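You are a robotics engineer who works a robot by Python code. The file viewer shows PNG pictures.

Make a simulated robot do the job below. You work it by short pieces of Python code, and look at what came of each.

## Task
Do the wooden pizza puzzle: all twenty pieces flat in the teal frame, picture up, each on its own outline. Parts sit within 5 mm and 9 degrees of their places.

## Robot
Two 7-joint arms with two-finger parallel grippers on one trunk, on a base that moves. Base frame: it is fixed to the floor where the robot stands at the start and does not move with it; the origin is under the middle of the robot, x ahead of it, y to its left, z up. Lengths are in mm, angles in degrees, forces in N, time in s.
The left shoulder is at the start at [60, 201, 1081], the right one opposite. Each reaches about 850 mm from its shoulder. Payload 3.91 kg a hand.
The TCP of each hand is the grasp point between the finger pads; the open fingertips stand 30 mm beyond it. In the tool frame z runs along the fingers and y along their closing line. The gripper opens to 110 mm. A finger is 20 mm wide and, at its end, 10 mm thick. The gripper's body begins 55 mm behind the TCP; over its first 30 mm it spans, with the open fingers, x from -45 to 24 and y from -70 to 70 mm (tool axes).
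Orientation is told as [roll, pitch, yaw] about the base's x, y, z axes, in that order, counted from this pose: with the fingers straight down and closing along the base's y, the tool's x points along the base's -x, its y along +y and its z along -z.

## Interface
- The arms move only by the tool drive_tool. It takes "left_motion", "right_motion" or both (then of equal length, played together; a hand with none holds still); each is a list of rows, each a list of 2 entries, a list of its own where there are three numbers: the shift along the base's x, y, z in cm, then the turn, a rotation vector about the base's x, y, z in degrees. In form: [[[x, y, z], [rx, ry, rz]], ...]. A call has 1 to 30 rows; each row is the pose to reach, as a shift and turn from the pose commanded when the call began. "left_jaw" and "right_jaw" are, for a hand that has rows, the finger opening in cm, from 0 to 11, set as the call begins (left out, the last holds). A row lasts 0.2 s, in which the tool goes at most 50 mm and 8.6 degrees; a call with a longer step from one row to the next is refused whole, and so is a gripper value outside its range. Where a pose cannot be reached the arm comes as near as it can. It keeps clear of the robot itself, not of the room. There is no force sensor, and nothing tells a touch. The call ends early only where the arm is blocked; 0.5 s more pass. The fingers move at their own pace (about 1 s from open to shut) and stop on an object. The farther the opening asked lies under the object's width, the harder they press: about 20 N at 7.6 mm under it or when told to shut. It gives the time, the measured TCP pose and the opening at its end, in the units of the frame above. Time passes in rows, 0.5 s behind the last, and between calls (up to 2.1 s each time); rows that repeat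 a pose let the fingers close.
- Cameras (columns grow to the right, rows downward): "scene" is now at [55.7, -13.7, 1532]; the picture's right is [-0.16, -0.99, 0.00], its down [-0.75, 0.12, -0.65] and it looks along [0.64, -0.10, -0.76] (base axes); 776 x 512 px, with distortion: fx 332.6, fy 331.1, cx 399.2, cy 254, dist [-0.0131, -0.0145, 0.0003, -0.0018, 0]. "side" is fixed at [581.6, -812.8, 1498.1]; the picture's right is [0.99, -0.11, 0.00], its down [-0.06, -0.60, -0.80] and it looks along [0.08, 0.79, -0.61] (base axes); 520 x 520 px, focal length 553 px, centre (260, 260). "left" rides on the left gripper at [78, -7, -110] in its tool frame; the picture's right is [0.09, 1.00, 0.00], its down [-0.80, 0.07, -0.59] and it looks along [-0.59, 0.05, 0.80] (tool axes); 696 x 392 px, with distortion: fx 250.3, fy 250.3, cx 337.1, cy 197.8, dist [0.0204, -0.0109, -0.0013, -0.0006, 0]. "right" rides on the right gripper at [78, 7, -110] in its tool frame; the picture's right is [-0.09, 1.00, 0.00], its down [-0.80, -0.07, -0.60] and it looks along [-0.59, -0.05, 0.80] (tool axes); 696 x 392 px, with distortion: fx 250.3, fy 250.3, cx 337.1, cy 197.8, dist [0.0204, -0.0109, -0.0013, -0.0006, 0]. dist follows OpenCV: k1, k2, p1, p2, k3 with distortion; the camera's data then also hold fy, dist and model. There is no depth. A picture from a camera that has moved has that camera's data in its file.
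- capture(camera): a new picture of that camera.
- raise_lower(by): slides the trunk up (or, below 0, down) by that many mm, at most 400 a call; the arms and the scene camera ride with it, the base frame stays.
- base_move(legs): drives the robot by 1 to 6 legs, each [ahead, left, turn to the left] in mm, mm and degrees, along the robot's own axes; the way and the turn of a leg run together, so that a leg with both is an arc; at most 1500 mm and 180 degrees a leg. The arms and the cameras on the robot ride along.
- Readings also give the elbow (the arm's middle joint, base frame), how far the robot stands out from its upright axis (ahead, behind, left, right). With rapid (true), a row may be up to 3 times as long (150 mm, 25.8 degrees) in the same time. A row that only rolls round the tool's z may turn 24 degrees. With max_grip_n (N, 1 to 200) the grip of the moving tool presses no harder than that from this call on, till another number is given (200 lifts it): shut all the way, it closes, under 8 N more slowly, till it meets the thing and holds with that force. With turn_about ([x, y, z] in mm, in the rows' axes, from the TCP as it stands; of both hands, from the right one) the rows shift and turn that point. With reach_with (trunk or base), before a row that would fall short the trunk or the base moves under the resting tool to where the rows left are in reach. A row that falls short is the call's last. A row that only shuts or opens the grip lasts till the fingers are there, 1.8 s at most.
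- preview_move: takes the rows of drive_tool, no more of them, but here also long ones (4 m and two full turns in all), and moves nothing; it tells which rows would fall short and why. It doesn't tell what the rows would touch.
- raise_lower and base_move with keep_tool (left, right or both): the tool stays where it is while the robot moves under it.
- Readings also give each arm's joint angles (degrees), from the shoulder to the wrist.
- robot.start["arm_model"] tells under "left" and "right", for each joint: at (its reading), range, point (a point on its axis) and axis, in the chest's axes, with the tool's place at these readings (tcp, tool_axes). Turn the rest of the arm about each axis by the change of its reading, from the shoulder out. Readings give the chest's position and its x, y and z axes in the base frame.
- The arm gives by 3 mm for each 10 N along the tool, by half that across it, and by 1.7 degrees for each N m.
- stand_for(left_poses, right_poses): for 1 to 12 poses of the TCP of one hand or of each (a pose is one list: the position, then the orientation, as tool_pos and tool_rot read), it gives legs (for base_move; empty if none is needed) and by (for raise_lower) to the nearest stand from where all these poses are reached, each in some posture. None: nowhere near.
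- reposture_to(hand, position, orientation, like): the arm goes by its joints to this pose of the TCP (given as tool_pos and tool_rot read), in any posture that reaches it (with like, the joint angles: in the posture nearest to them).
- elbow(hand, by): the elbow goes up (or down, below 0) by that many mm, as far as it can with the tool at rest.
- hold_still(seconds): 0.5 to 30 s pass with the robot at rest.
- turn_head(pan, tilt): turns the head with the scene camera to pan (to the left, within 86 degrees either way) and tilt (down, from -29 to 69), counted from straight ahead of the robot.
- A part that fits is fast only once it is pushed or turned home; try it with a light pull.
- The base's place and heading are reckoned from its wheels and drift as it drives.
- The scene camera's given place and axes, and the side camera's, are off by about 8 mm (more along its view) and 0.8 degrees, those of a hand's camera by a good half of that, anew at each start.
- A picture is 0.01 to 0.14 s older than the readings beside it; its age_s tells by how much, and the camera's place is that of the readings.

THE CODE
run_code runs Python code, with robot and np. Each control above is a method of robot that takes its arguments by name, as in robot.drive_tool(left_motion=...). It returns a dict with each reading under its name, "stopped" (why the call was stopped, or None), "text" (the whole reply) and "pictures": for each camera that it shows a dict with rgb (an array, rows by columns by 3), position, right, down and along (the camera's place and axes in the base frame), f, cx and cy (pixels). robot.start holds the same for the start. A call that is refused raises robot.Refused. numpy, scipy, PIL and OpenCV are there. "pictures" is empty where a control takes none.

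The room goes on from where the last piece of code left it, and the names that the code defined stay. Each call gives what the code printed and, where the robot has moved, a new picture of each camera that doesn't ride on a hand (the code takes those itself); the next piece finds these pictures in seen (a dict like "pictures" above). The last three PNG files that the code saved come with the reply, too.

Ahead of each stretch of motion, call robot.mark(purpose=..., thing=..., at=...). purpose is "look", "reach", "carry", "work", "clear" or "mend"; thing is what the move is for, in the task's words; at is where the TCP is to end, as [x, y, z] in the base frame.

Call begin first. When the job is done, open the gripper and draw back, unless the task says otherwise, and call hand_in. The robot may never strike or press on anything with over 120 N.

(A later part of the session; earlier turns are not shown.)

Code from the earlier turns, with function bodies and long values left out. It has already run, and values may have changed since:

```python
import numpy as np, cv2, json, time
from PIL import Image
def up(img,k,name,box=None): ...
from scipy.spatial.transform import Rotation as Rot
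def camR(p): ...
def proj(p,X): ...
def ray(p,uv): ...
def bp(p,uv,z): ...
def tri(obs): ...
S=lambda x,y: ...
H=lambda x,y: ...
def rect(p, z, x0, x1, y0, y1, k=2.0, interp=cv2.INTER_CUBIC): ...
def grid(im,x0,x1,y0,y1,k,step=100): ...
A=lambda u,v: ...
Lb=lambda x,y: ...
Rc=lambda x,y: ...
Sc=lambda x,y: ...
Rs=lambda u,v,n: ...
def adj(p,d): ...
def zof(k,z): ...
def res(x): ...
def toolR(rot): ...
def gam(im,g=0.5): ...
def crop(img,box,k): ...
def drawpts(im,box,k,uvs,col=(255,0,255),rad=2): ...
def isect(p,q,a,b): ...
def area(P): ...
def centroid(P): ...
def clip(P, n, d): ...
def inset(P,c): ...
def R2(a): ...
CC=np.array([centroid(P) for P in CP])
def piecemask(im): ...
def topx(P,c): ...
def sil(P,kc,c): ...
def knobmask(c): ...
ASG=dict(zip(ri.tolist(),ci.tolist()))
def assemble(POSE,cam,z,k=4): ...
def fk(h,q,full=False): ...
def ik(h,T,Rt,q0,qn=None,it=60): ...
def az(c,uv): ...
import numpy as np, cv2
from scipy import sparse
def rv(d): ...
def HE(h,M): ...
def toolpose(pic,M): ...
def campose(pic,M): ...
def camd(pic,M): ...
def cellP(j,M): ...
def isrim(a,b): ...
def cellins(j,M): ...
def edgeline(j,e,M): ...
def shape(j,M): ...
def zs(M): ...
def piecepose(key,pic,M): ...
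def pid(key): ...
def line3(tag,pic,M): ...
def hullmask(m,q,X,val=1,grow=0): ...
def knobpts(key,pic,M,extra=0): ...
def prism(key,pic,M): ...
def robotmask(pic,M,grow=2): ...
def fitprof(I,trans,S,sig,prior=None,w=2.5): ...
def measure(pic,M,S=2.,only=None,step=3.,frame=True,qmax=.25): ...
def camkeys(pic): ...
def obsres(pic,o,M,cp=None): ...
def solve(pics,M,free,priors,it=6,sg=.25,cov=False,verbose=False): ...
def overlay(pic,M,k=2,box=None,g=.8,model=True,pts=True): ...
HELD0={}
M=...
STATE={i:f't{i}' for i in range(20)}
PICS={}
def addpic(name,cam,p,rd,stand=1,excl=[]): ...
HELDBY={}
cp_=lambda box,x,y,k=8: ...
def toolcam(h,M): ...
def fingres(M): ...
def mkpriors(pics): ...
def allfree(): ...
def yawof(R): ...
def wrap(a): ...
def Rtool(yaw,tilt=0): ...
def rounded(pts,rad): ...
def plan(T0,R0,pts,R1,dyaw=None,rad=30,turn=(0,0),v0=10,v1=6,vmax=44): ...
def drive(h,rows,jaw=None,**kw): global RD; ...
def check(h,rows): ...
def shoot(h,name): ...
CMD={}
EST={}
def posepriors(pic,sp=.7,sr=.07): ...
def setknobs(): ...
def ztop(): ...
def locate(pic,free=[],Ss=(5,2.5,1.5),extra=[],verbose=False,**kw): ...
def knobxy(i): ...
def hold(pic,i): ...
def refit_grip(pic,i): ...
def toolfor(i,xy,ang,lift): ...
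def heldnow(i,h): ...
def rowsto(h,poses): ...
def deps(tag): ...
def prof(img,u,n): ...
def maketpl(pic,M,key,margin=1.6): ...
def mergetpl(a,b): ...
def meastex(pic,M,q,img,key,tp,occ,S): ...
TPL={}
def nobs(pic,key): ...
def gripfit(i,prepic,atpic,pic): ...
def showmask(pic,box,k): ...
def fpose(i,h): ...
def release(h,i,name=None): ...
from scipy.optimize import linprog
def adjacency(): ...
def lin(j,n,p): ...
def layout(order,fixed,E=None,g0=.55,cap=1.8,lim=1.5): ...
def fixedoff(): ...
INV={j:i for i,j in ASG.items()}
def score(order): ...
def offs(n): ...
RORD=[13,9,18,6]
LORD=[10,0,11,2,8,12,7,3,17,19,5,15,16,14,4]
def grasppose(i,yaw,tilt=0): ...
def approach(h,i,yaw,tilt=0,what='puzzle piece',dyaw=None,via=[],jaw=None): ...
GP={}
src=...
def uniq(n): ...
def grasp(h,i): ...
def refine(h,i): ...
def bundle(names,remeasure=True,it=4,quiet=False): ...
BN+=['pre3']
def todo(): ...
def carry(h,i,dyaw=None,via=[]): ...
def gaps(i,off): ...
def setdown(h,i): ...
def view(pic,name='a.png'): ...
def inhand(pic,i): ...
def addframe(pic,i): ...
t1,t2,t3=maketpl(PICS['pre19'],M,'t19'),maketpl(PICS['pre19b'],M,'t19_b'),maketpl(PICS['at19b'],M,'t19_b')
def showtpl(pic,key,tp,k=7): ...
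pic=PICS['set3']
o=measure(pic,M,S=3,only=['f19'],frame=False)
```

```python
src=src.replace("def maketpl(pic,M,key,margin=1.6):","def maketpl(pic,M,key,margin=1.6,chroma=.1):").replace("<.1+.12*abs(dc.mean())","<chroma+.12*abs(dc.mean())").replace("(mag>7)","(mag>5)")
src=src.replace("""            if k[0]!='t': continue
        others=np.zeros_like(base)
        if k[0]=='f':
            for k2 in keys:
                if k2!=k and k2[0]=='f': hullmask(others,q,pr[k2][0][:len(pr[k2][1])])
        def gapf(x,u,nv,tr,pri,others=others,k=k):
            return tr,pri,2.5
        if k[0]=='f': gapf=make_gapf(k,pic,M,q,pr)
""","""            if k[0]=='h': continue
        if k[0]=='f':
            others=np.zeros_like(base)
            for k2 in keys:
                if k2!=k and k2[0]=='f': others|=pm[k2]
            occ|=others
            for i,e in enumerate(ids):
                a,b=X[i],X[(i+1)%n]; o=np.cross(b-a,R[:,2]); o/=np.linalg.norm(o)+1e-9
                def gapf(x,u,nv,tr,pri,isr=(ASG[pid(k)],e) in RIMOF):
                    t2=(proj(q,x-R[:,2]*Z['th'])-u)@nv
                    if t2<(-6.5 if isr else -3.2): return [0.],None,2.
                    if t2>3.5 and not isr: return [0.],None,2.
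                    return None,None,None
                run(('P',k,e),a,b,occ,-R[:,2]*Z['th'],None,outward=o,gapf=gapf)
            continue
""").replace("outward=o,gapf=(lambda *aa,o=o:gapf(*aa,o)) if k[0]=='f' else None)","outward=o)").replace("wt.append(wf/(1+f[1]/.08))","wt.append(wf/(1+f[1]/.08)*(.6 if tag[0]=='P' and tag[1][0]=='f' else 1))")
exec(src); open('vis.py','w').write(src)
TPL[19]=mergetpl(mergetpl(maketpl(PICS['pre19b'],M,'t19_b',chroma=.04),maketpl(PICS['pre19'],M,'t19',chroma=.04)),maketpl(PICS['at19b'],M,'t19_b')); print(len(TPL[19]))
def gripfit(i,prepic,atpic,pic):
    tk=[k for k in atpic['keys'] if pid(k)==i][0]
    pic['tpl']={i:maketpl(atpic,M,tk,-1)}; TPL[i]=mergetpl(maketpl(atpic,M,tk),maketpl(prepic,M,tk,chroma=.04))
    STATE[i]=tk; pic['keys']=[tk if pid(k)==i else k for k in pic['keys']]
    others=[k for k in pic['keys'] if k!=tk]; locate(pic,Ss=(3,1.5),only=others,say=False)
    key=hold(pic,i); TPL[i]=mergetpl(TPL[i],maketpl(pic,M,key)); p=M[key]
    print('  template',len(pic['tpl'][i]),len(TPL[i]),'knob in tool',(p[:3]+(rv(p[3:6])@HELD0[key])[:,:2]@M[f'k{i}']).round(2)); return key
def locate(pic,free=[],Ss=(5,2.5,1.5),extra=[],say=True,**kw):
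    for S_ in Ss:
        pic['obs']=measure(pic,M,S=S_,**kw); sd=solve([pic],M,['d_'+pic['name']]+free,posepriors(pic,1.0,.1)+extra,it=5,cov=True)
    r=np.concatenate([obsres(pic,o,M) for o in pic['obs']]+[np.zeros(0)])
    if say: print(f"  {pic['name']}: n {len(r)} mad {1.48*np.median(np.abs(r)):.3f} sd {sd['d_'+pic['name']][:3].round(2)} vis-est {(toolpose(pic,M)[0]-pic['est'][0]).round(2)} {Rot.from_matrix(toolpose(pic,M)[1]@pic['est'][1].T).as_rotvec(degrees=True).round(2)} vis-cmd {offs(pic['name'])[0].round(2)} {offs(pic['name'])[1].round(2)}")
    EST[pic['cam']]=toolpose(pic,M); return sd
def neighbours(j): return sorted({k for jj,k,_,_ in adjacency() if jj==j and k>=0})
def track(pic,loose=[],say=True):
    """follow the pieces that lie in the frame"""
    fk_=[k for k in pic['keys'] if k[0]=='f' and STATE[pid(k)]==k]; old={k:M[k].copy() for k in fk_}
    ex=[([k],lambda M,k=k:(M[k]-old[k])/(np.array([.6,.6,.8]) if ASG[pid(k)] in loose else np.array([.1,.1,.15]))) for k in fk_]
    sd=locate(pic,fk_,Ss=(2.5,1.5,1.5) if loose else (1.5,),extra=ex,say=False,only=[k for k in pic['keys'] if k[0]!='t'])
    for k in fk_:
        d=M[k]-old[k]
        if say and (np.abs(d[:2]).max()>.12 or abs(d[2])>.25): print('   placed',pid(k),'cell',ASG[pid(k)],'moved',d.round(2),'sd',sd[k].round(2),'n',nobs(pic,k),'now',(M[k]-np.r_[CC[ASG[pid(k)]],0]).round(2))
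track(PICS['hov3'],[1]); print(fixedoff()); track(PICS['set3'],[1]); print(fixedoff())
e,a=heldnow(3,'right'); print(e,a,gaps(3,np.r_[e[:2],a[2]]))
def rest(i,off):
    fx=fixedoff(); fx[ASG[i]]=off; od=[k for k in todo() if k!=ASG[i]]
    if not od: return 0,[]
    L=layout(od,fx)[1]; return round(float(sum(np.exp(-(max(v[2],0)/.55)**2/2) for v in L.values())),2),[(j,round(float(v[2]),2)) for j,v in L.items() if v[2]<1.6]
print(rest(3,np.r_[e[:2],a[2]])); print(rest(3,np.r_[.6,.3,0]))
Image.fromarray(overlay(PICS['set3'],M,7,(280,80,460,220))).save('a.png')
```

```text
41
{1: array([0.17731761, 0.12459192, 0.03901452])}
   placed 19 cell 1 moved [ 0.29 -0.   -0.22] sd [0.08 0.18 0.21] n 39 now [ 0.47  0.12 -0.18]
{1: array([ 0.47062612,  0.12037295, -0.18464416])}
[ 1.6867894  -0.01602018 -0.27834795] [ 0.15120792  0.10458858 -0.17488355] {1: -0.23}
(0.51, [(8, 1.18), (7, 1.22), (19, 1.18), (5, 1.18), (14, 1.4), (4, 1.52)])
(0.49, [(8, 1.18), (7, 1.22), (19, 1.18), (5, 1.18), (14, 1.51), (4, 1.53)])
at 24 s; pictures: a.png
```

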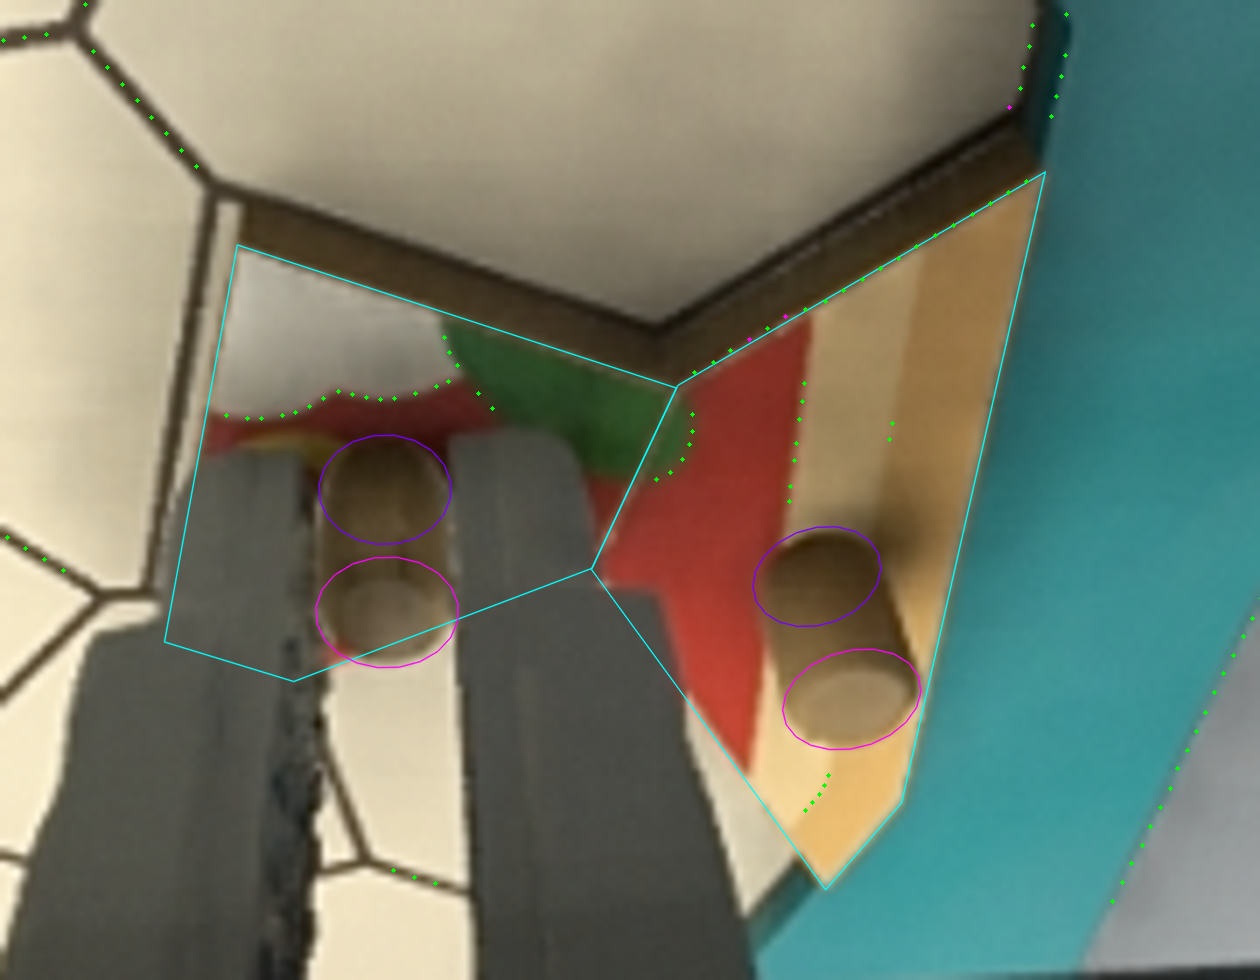

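```python
def release(h,i):
    v=fpose(i,h)
    robot.mark(purpose='clear',thing=GP[i]['what']+', now on its outline',at=EST[h][0].round().tolist())
    drive(h,[[[0,0,0],[0,0,0]]],jaw=24)
    key=f'f{i}'
    while key in M: key+='_x'
    M[key]=v.copy(); STATE[i]=key; pic=shoot(h,uniq(f'rel{i}')); GP[i]['rel']=pic
    sd=locate(pic,[key],Ss=(3,1.5,1.5),extra=[([key],lambda M:(M[key]-v)/[.4,.4,.3])],only=[k for k in pic['keys'] if k[0]!='t'])
    print('  released: off',(M[key]-np.r_[CC[ASG[i]],0]).round(2),'shift',(M[key]-v).round(2),'sd',sd[key].round(2),'n',nobs(pic,key)); track(pic,neighbours(ASG[i])); return pic
release('right',3)
pic=approach('right',2,15,0,'puzzle piece (pointed, olive and leaf)')
Image.fromarray(overlay(pic,M,2)).save('a.png')
```

```text
right 1 rows t=24.3 pos [700.6, -250.9, 872.0] rot [0.2, -10.2, -77.3] w 23.8 read-cmd [-0.6 -0.2  1.3] elbow [534.1, -279.0, 1338.4] q [-19.1, 43.1, -19.1, 108.5, -31.2, 35.0, 113.6] chest z 1080.2
  rel3: n 827 mad 0.081 sd [0.03 0.04 0.04] vis-est [-0.27  0.15  0.19] [-0.08 -0.42 -0.05] vis-cmd [-0.82 -0.1   1.41] [ 0.09 -0.16 -0.18]
  released: off [ 1.56  0.24 -0.21] shift [-0.12  0.26 -0.04] sd [0.11 0.07 0.26] n 49
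  right 14 rows t=27.6 pos [930.3, -209.6, 887.5] rot [-0.2, 0.0, 15.2] w 23.8 read-cmd [-1.3  1.1  1.1] elbow [640.4, -299.5, 1173.6] q [1.8, 72.2, 12.2, 36.7, -33.2, 75.0, 2.1] chest z 1080.9
  pre2: n 511 mad 0.201 sd [0.08 0.07 0.07] vis-est [-0.31  0.93 -0.08] [-0.34  0.05  0.04] vis-cmd [-1.12  0.84  1.35] [-0.22  0.14 -0.17]
  piece 2 moved in model [0.03 0.21 0.  ] n 99 mad 0.18
at 28 s; pictures: scene, side, a.png
```

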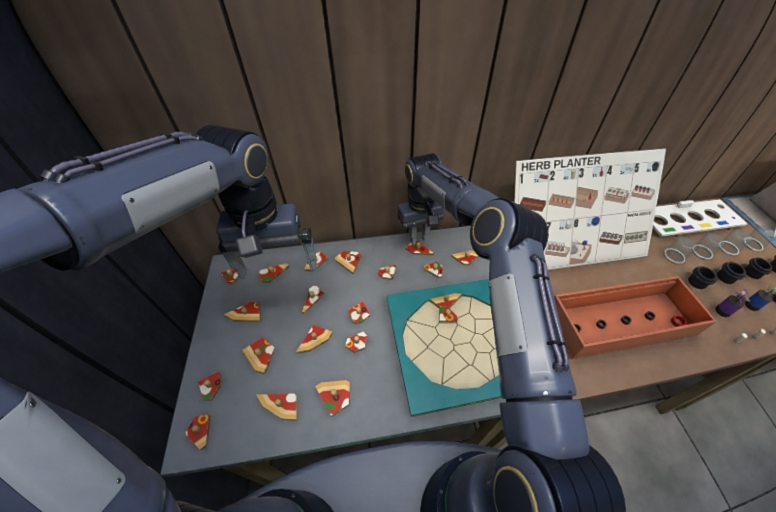

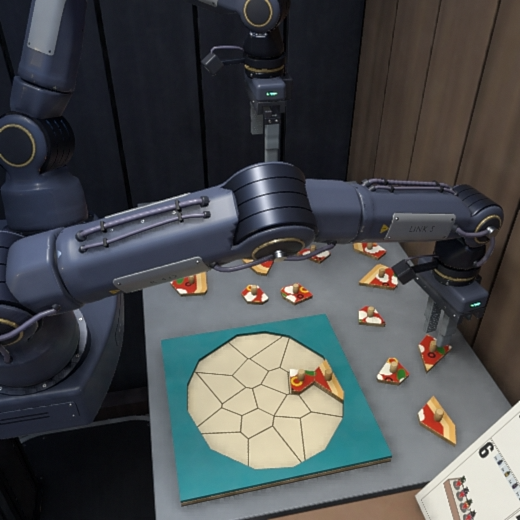

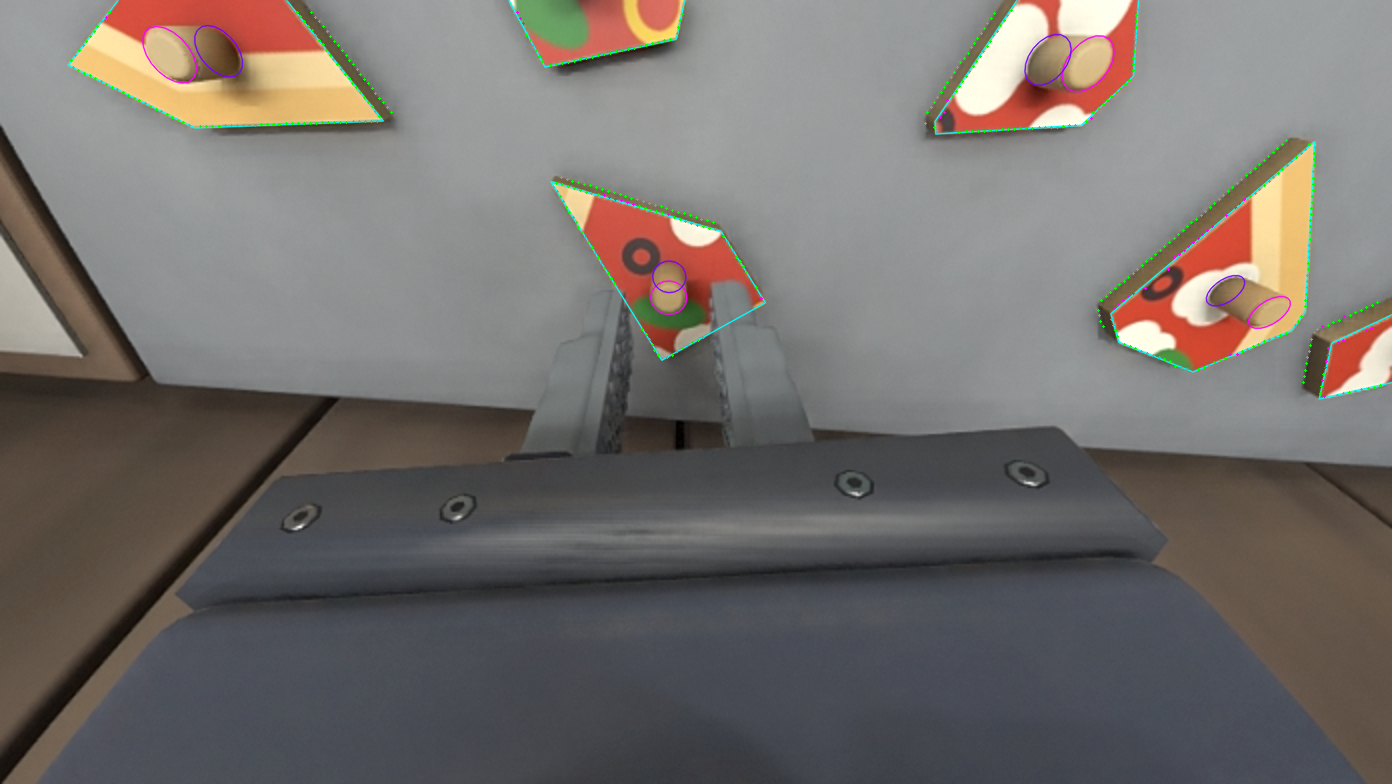

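```python
def offdata(h):
    ns=[n for n,p_ in PICS.items() if p_['cam']==h and 'cmd' in p_ and p_['obs'] and not p_.get('contact')]
    X=np.array([np.r_[PICS[n]['cmd'][0],yawof(PICS[n]['cmd'][1])] for n in ns]); Y=np.array([np.r_[offs(n)] for n in ns]); return ns,X,Y
HYP=dict(ps=.35,pw=.38,rs=.08,rw=.16,l=250.,ly=120.)
def kern(A_,B_):
    d=((A_[:,None,:3]-B_[None,:,:3])**2).sum(-1)/HYP['l']**2+(2*np.sin(np.radians(A_[:,None,3]-B_[None,:,3])/2)/np.radians(HYP['ly']))**2; return np.exp(-d/2)
def meanoff(h,T,R):
    ns,X,Y=offdata(h)
    if not ns: return np.zeros(6)
    x=np.r_[T,yawof(R)][None]; K_=kern(X,X); k_=kern(x,X)[0]; out=[]
    for d in range(6):
        c,s_,w=(2,HYP['ps'],HYP['pw']) if d<3 else (.3,HYP['rs'],HYP['rw'])
        out.append((c*c+s_*s_*k_)@np.linalg.solve(c*c+s_*s_*K_+w*w*np.eye(len(X)),Y[:,d]))
    return np.array(out)
def aim(h,T=None,R=None):
    """plan from the commanded pose plus the offset to expect at the goal"""
    Tc,Rc_=CMD[h]; o=meanoff(h,Tc if T is None else T,Rc_ if R is None else R); EST[h]=(Tc+o[:3],rv(o[3:])@Rc_); return o
_approach,_grasp,_carry,_setdown=approach,grasp,carry,setdown
def approach(h,i,yaw,tilt=0,*a,**k): aim(h,*grasppose(i,yaw,tilt)); return _approach(h,i,yaw,tilt,*a,**k)
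def grasp(h,i): aim(h); return _grasp(h,i)
def carry(h,i,**k):
    aim(h,*toolfor(i,CC[ASG[i]],0,11)); return _carry(h,i,**k)
def setdown(h,i): print('  mean offset',aim(h).round(2)); return _setdown(h,i)
grasp('right',2); refine('right',2)
pic=carry('right',2); view(pic)
Image.fromarray(np.vstack([overlay(GP[2][n],M,6,(235,95,445,205),g=.7) for n in('at','grip')])).save('b.png')
```

```text
right 3 rows t=28.6 pos [932.9, -210.5, 860.4] rot [-0.3, 0.0, 15.1] w 23.8 read-cmd [1.  0.8 0.7] elbow [642.0, -297.0, 1160.2] q [2.5, 74.8, 11.7, 36.0, -33.3, 72.7, 2.0] chest z 1080.9
  at2: n 448 mad 0.197 sd [0.05 0.05 0.08] vis-est [ 1.12 -0.17 -0.18] [-0.36  0.05 -0.02] vis-cmd [0.05 0.54 0.99] [-0.36  0.11  0.03]
  knob in tool [ 0.99  0.64 22.82] n 93 good 83
  right 1 rows t=29.4 pos [933.2, -210.5, 860.6] rot [0.2, 0.0, 15.0] w 11.1 read-cmd [1.3 0.8 0.9] elbow [645.7, -298.4, 1162.3] q [2.7, 74.8, 12.0, 36.0, -33.1, 72.7, 1.7] chest z 1080.9
  table pose change [-0.06 -0.22  0.03] sd [0.38 0.39 0.11] z [819.54   7.79   9.12  14.83] ins [0.59 0.99] he [-7.11 -0.38  2.18 -0.29  0.05 -0.31]
  grip2: n 536 mad 0.118 sd [0.05 0.05 0.09] vis-est [ 0.25 -0.19  0.23] [ 0.55 -0.01  0.02] vis-cmd [0.3  0.35 1.22] [0.19 0.09 0.05]
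  held [ 1.760e+00 -1.410e+00  3.354e+01  2.000e-02 -3.000e-02 -5.000e-02] change [-0.1  -0.41 -0.04  0.02 -0.03 -0.05] sd [0.06 0.07 0.12 0.2  0.19 0.13] n 175
  template 211 80 knob in tool [1.230e+00 2.000e-02 3.354e+01]
  entry [ 0.41 -0.   -0.  ] final [ 0.41 -0.   -0.  ] play 1.8
  right 16 rows t=33.0 pos [580.3, -249.5, 881.5] rot [0.1, -0.1, -82.6] w 11.1 read-cmd [ 0.1 -1.1  1.6] elbow [478.3, -322.1, 1375.9] q [-17.2, 29.7, -16.9, 132.3, -31.8, 22.8, 120.0] chest z 1080.2
  hov2: n 934 mad 0.159 sd [0.03 0.04 0.05] vis-est [ 0.   -0.72 -1.11] [-0.06  0.08 -0.  ] vis-cmd [-0.95 -0.5   0.27] [-0.04  0.05 -0.01]
  in hand change [-0.02  0.   -0.01  0.01 -0.04  0.02] sd [0.07 0.06 0.1  0.2  0.18 0.2 ] n 52 kept | off its place [ 0.36 -0.76 10.19] [-0.06  0.08 -0.  ]
at 33 s; pictures: scene, side, a.png, b.png
```

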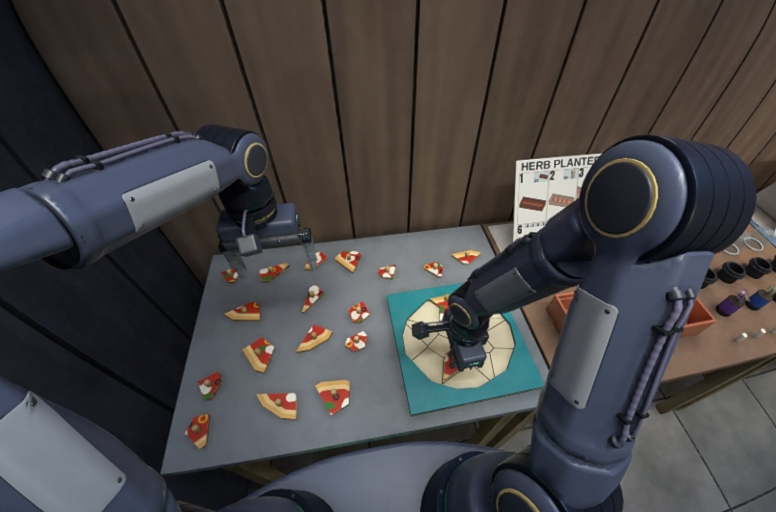

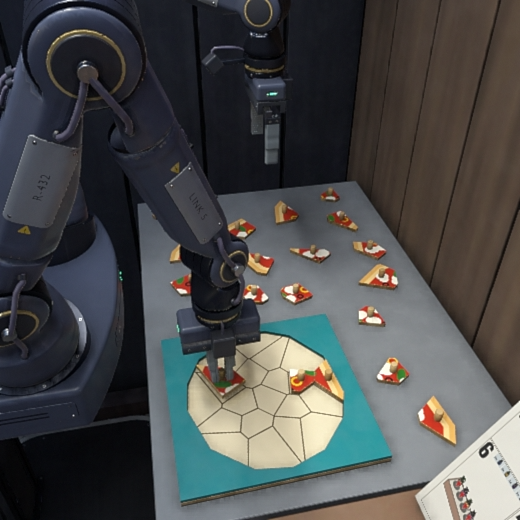

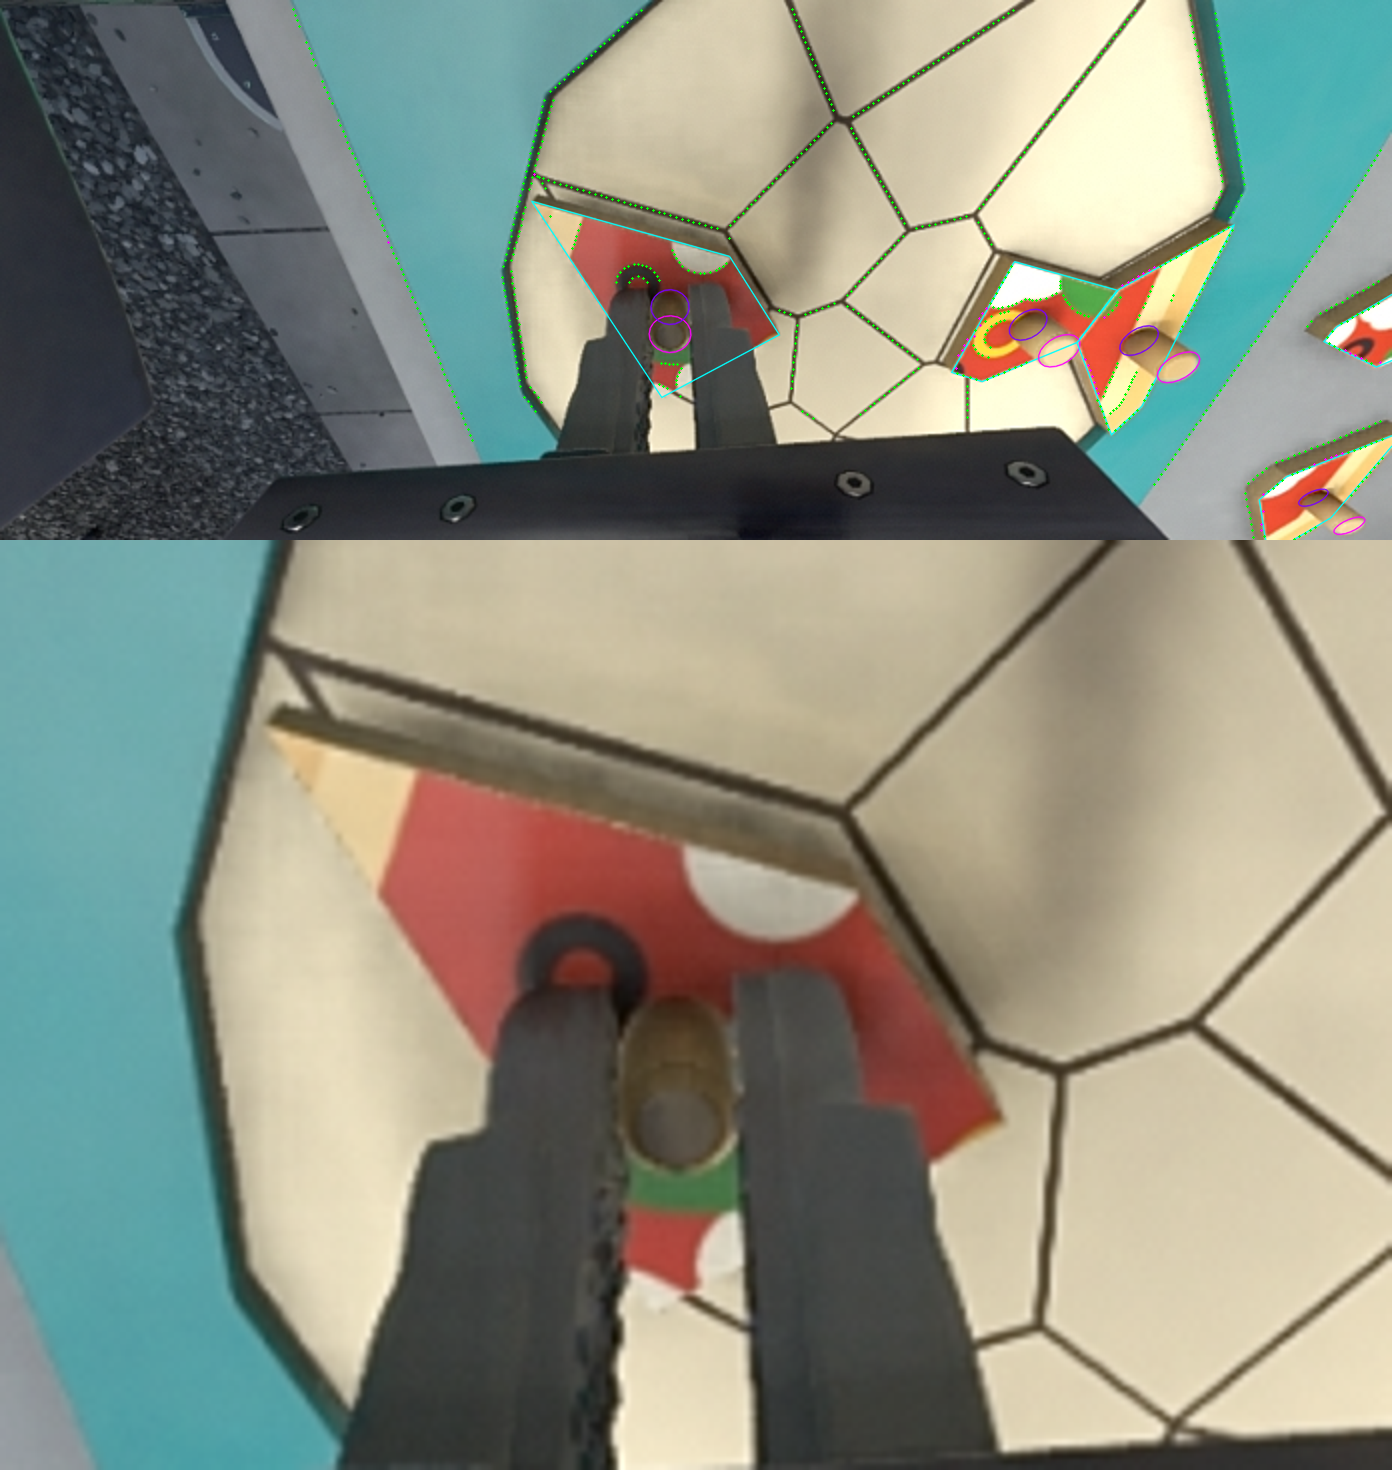

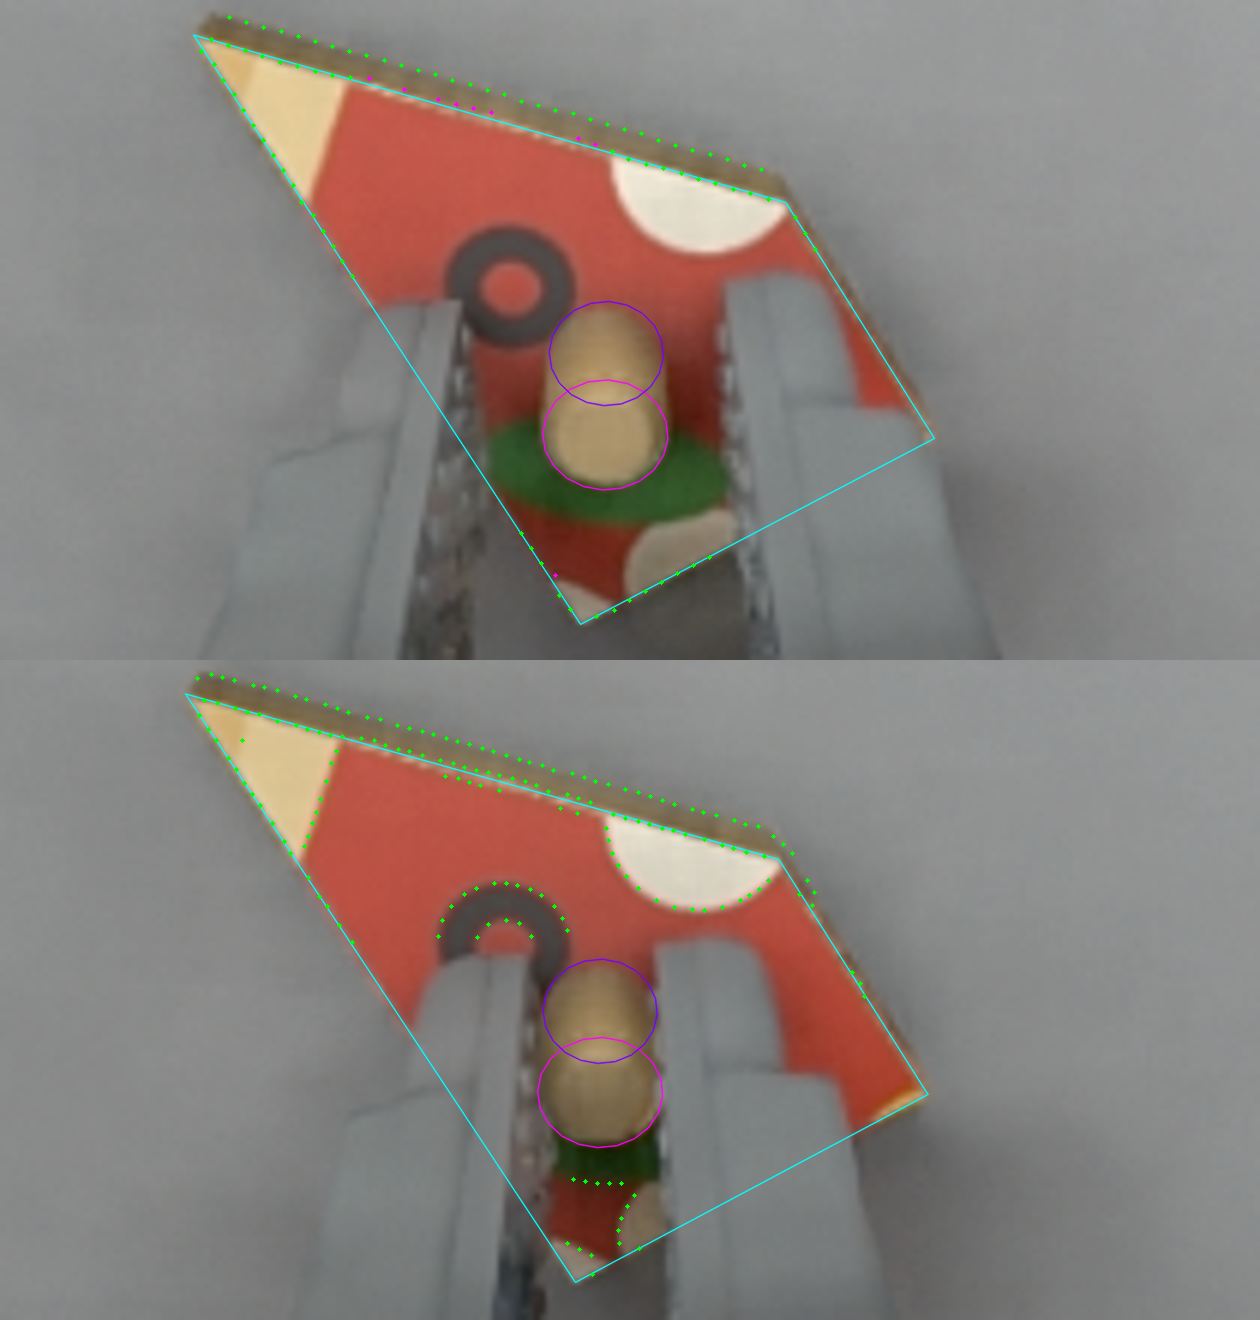

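```python
_mkpriors=mkpriors
IV=[k for k in M if k[:2]=='v_' and k[2] not in 'BF' and k not in('v_q1','v_q2','v_l')]; IV0=np.array([M[k] for k in IV]); ZF0=M['z'][0]+M['z'][2]
def gauge(M):
    d=np.array([M[k] for k in IV])-IV0; r=IV0-IV0.mean(0); s=(r*r).sum()
    return np.r_[d.mean(0)/.005,100*(r[:,0]*d[:,1]-r[:,1]*d[:,0]).sum()/s/.005,100*(r*d).sum()/s/.005]
def mkpriors(pics): return _mkpriors(pics)+[(IV,gauge),(['z'],lambda M:(M['z'][0]+M['z'][2]-ZF0)/.01)]
def retpl(i):
    g=GP[i]; tk=[k for k in g['at']['keys'] if pid(k)==i][0]; TPL[i]=mergetpl(maketpl(g['at'],M,tk),maketpl(g['pre'],M,tk,chroma=.04))
GP[19]=dict(pre=PICS['pre19b'],at=PICS['at19b'],what='puzzle piece (narrow crust piece)')
addframe(PICS['hov2'],2)
for i in(19,3): retpl(i)
TPL[19]=mergetpl(TPL[19],maketpl(PICS['pre19'],M,'t19',chroma=.04))
for n in ['grip19','set19','set19b','rel19','grip3','set3','rel3']: locate(PICS[n],Ss=(1.5,),say=False,only=[k for k in PICS[n]['keys'] if k[0]=='t'])
track(PICS['hov2'],[1,13]); print(fixedoff())
e,a=setdown('right',2); print(rest(2,np.r_[e[:2],a[2]]),rest(2,GP[2]['fin'])); view(GP[2]['set'])
```

```text
grip2: n 536 mad 0.116 sd [0.05 0.05 0.09] vis-est [ 0.31 -0.15  0.26] [ 0.54 -0.01  0.02] vis-cmd [0.35 0.39 1.26] [0.19 0.09 0.05]
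  held [ 1.720e+00 -1.430e+00  3.359e+01  2.000e-02 -3.000e-02 -6.000e-02] change [-0.1  -0.41 -0.03  0.02 -0.03 -0.06] sd [0.06 0.07 0.12 0.2  0.19 0.13] n 175
  template 211 80 knob in tool [1.22e+00 2.00e-02 3.36e+01]
  hov2: n 942 mad 0.127 sd [0.03 0.04 0.05] vis-est [ 0.03 -0.71 -1.05] [-0.07  0.09  0.  ] vis-cmd [-0.93 -0.49  0.33] [-0.04  0.05 -0.01]
  in hand change [-0.02  0.   -0.01  0.01 -0.04  0.02] sd [0.07 0.06 0.1  0.2  0.18 0.2 ] n 52 kept | off its place [ 0.37 -0.79 10.17] [-0.07  0.08 -0.02]
   placed 3 cell 13 moved [ 0.16 -0.02 -0.19] sd [0.09 0.07 0.31] n 77 now [ 1.72  0.23 -0.42]
{13: array([ 1.71916565,  0.2290869 , -0.41603438]), 1: array([ 0.60213308,  0.01088656, -0.24007693])}
  mean offset [-0.91  0.03  1.18  0.02  0.03 -0.01]
  right 5 rows t=34.3 pos [579.7, -247.2, 870.1] rot [0.1, -0.1, -82.5] w 11.1 read-cmd [-0.5  1.   1.3] elbow [492.1, -315.3, 1366.6] q [-17.3, 32.2, -17.8, 132.2, -32.4, 20.4, 120.7] chest z 1080.2
  set2: n 917 mad 0.121 sd [0.03 0.04 0.04] vis-est [ 0.81  0.16 -0.16] [-0.12  0.08  0.01] vis-cmd [-0.1   0.19  1.02] [-0.1   0.11 -0.  ]
  in hand change [-0.02  0.02 -0.01  0.01 -0.03  0.01] sd [0.07 0.06 0.1  0.2  0.18 0.2 ] n 52 kept | off its place [ 1.16  0.09 -0.26] [-0.12  0.08  0.01]
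  wanted [ 0.41 -0.   -0.  ] gaps {}
(0.59, [(8, 1.53), (7, 1.53), (19, 0.91), (5, 1.13), (14, 1.19), (4, 1.5)]) (0.5, [(8, 1.18), (7, 1.22), (19, 1.18), (5, 1.18), (14, 1.37), (4, 1.55)])
at 34 s; pictures: scene, side, a.png
```

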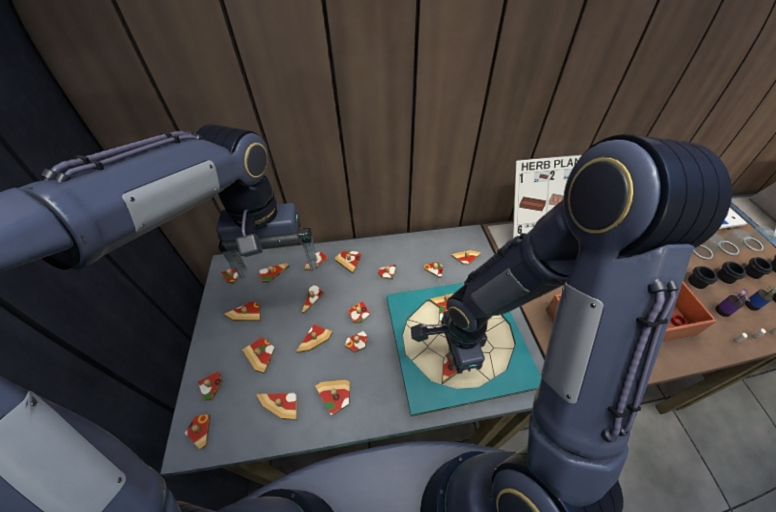

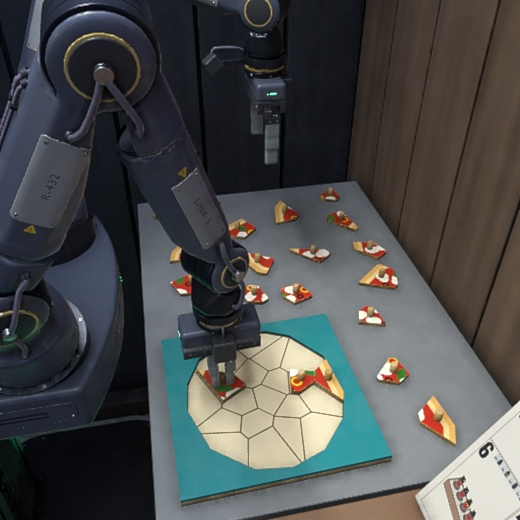

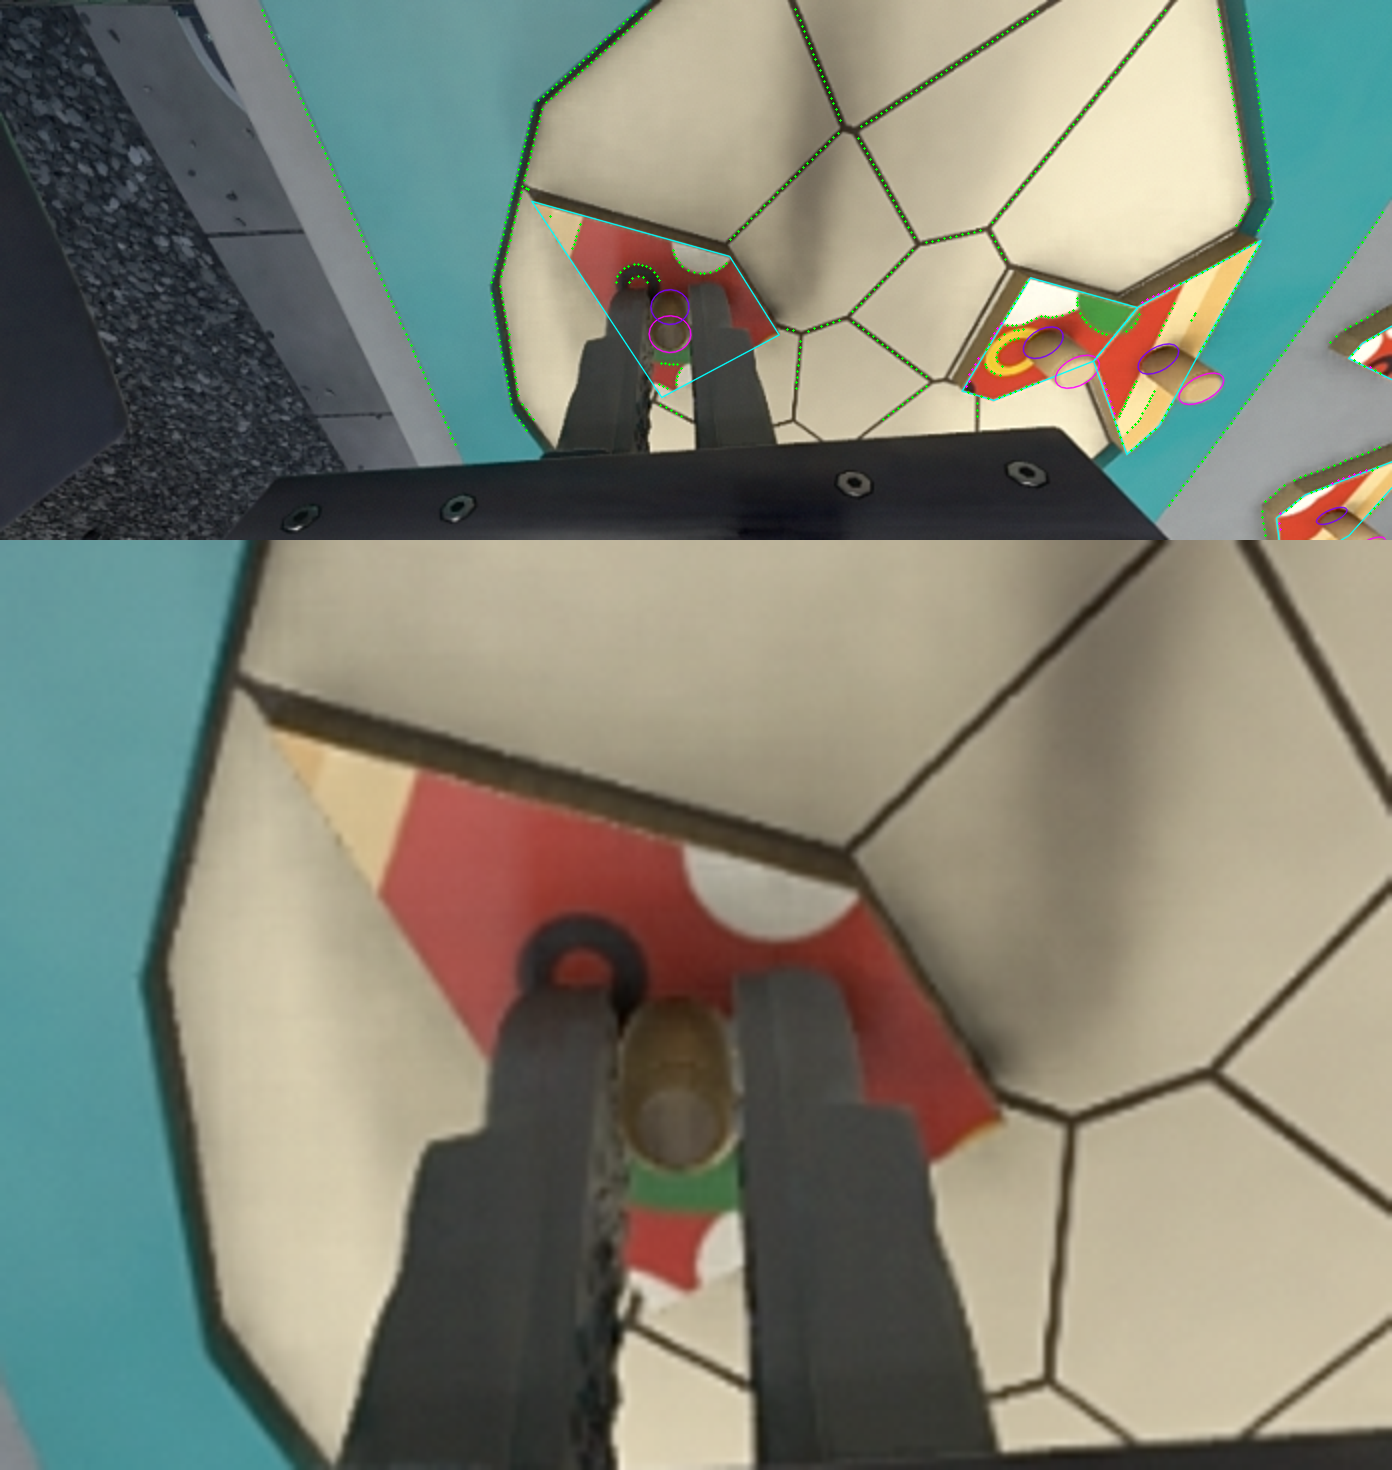

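```python
GAP=1.1
def layout(order,fixed,E=None,g0=.65,cap=2.0,lim=1.5):
    E=E or adjacency(); m=len(order); ix={j:k for k,j in enumerate(order)}; NV=15; n=NV*m; A_=[];b_=[]
    for j,k,nv,p in E:
        if j not in ix or (k in ix and ix[k]>ix[j]): continue
        for ent in(0,1):
            row=np.zeros(n); o=NV*ix[j]; row[o+3*ent:o+3*ent+3]=lin(j,nv,p); rhs=GAP if k>=0 else 1.02
            if k in ix: row[NV*ix[k]:NV*ix[k]+3]-=lin(k,nv,p)
            elif k>=0: rhs+=lin(k,nv,p)@fixed[k]
            if ent: row[o+6]=1
            else: rhs-=g0; row[o+13]=-1
            A_.append(row);b_.append(rhs)
    c=np.zeros(n); bd=[]
    for k in range(m):
        o=NV*k; c[o+14]=1; c[o+7:o+10]=[.008,.008,.02]; c[o+10:o+13]=[.008,.008,.04]; c[o+13]=1.5
        for t_,sl,v_ in[(.8,-1.3,.5),(1.2,-.5,.16),(1.5,-.17,.06),(1.85,-.06,.02)]:
            row=np.zeros(n); row[o+6]=sl; row[o+14]=-1; A_.append(row); b_.append(sl*t_-v_)
        for d in range(3):
            for s in(-1,1):
                row=np.zeros(n); row[o+d]=s; row[o+7+d]=-1; A_.append(row); b_.append(0)
                row=np.zeros(n); row[o+3+d]=s; row[o+d]=-s; row[o+10+d]=-1; A_.append(row); b_.append(0)
        bd+=[(-lim,lim)]*2+[(-.8,.8)]+[(-3,3)]*2+[(-1,1)]+[(None,cap)]+[(0,None)]*8
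    r=linprog(c,A_ub=sparse.csr_matrix(np.array(A_)),b_ub=b_,bounds=bd,method='highs')
    return r.fun,{j:(r.x[NV*k+3:NV*k+6],r.x[NV*k:NV*k+3],r.x[NV*k+6]) for j,k in ix.items()}
def reorder(fx,secs=20,seed=0,keep=True):
    global RORD,LORD
    E=adjacency(); rng=np.random.default_rng(seed); a=[j for j in RORD if j not in fx]; b=[j for j in LORD if j not in fx]; cur=layout(a+b,fx,E)[0]; bs=(cur,a,b); t0=time.time()
    while time.time()-t0<secs and len(a+b)>1:
        a2,b2=list(a),list(b); j=(a+b)[rng.integers(len(a+b))]; l=a2 if j in a2 else b2; l.remove(j); l.insert(rng.integers(len(l)+1),j); s_=layout(a2+b2,fx,E)[0]
        if s_<cur-.015*(1-(time.time()-t0)/secs)*np.log(rng.random()):
            cur,a,b=s_,a2,b2
            if cur<bs[0]-1e-3: bs=(cur,a,b)
    L=layout(bs[1]+bs[2],fx,E)[1]; print('  cost',round(bs[0],3),bs[1],bs[2],[(j,round(float(v[2]),2)) for j,v in L.items() if v[2]<1.75])
    if keep: RORD,LORD=bs[1],bs[2]
    return bs[0]
def rest(i,off):
    fx=fixedoff(); fx[ASG[i]]=off; od=[k for k in todo() if k!=ASG[i]]
    if not od: return 0,[]
    c,L=layout(od,fx); return round(c,2),[(j,round(float(v[2]),2)) for j,v in L.items() if v[2]<1.6]
def gaps(i,off):
    j=ASG[i]; fx=fixedoff(); out={}
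    for jj,k,nv,p in adjacency():
        if jj==j and (k<0 or (k in fx and k!=j)): out[k]=min(out.get(k,9),round(float((GAP+lin(k,nv,p)@fx[k] if k>=0 else 1.02)-lin(j,nv,p)@off),2))
    return out
fx=fixedoff(); c0=reorder({**fx,9:GP[2]['fin']},25,keep=False); c1=reorder({**fx,9:np.r_[e[:2],a[2]]},25)
if c1<c0+.15:
    release('right',2)
    pic=approach('right',1,0,0,'puzzle piece (leaf, cheese and pepper)')
    Image.fromarray(overlay(pic,M,2)).save('a.png')
```

```text
cost 1.133 [6, 18] [10, 0, 11, 8, 12, 19, 5, 2, 3, 15, 16, 7, 4, 14, 17] [(8, 1.24), (19, 1.2), (7, 1.35), (14, 1.39), (17, 1.25)]
  cost 1.201 [6, 18] [2, 0, 8, 10, 5, 11, 3, 4, 12, 19, 7, 15, 16, 17, 14] [(8, 1.47), (19, 0.93), (7, 1.63), (17, 1.32), (14, 1.35)]
  right 1 rows t=35.2 pos [579.5, -247.1, 870.0] rot [0.0, -0.1, -82.5] w 23.8 read-cmd [-0.7  1.1  1.2] elbow [492.1, -315.3, 1366.6] q [-17.3, 32.2, -17.8, 132.2, -32.3, 20.5, 120.7] chest z 1080.2
  rel2: n 892 mad 0.125 sd [0.03 0.04 0.05] vis-est [-0.19  0.11 -0.12] [-0.03  0.04 -0.01] vis-cmd [-0.29  0.3   0.9 ] [-0.13  0.15 -0.01]
  released: off [ 1.    0.36 -0.13] shift [-0.16  0.28 -0.14] sd [0.06 0.06 0.15] n 127
  right 13 rows t=38.2 pos [852.6, -248.4, 887.6] rot [-0.1, 0.0, 0.1] w 23.8 read-cmd [ 0.2 -0.2  0.9] elbow [602.8, -355.1, 1249.1] q [7.2, 55.6, 11.3, 69.3, -34.4, 60.2, 23.0] chest z 1081.5
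  pre1: n 454 mad 0.184 sd [0.07 0.1  0.05] vis-est [ 0.42 -0.86 -0.03] [0.02 0.02 0.16] vis-cmd [-0.21 -0.4   1.11] [-0.05  0.04  0.2 ]
  piece 1 moved in model [ 0.13  0.15 -0.04] n 49 mad 0.2
at 38 s; pictures: scene, side, a.png
```

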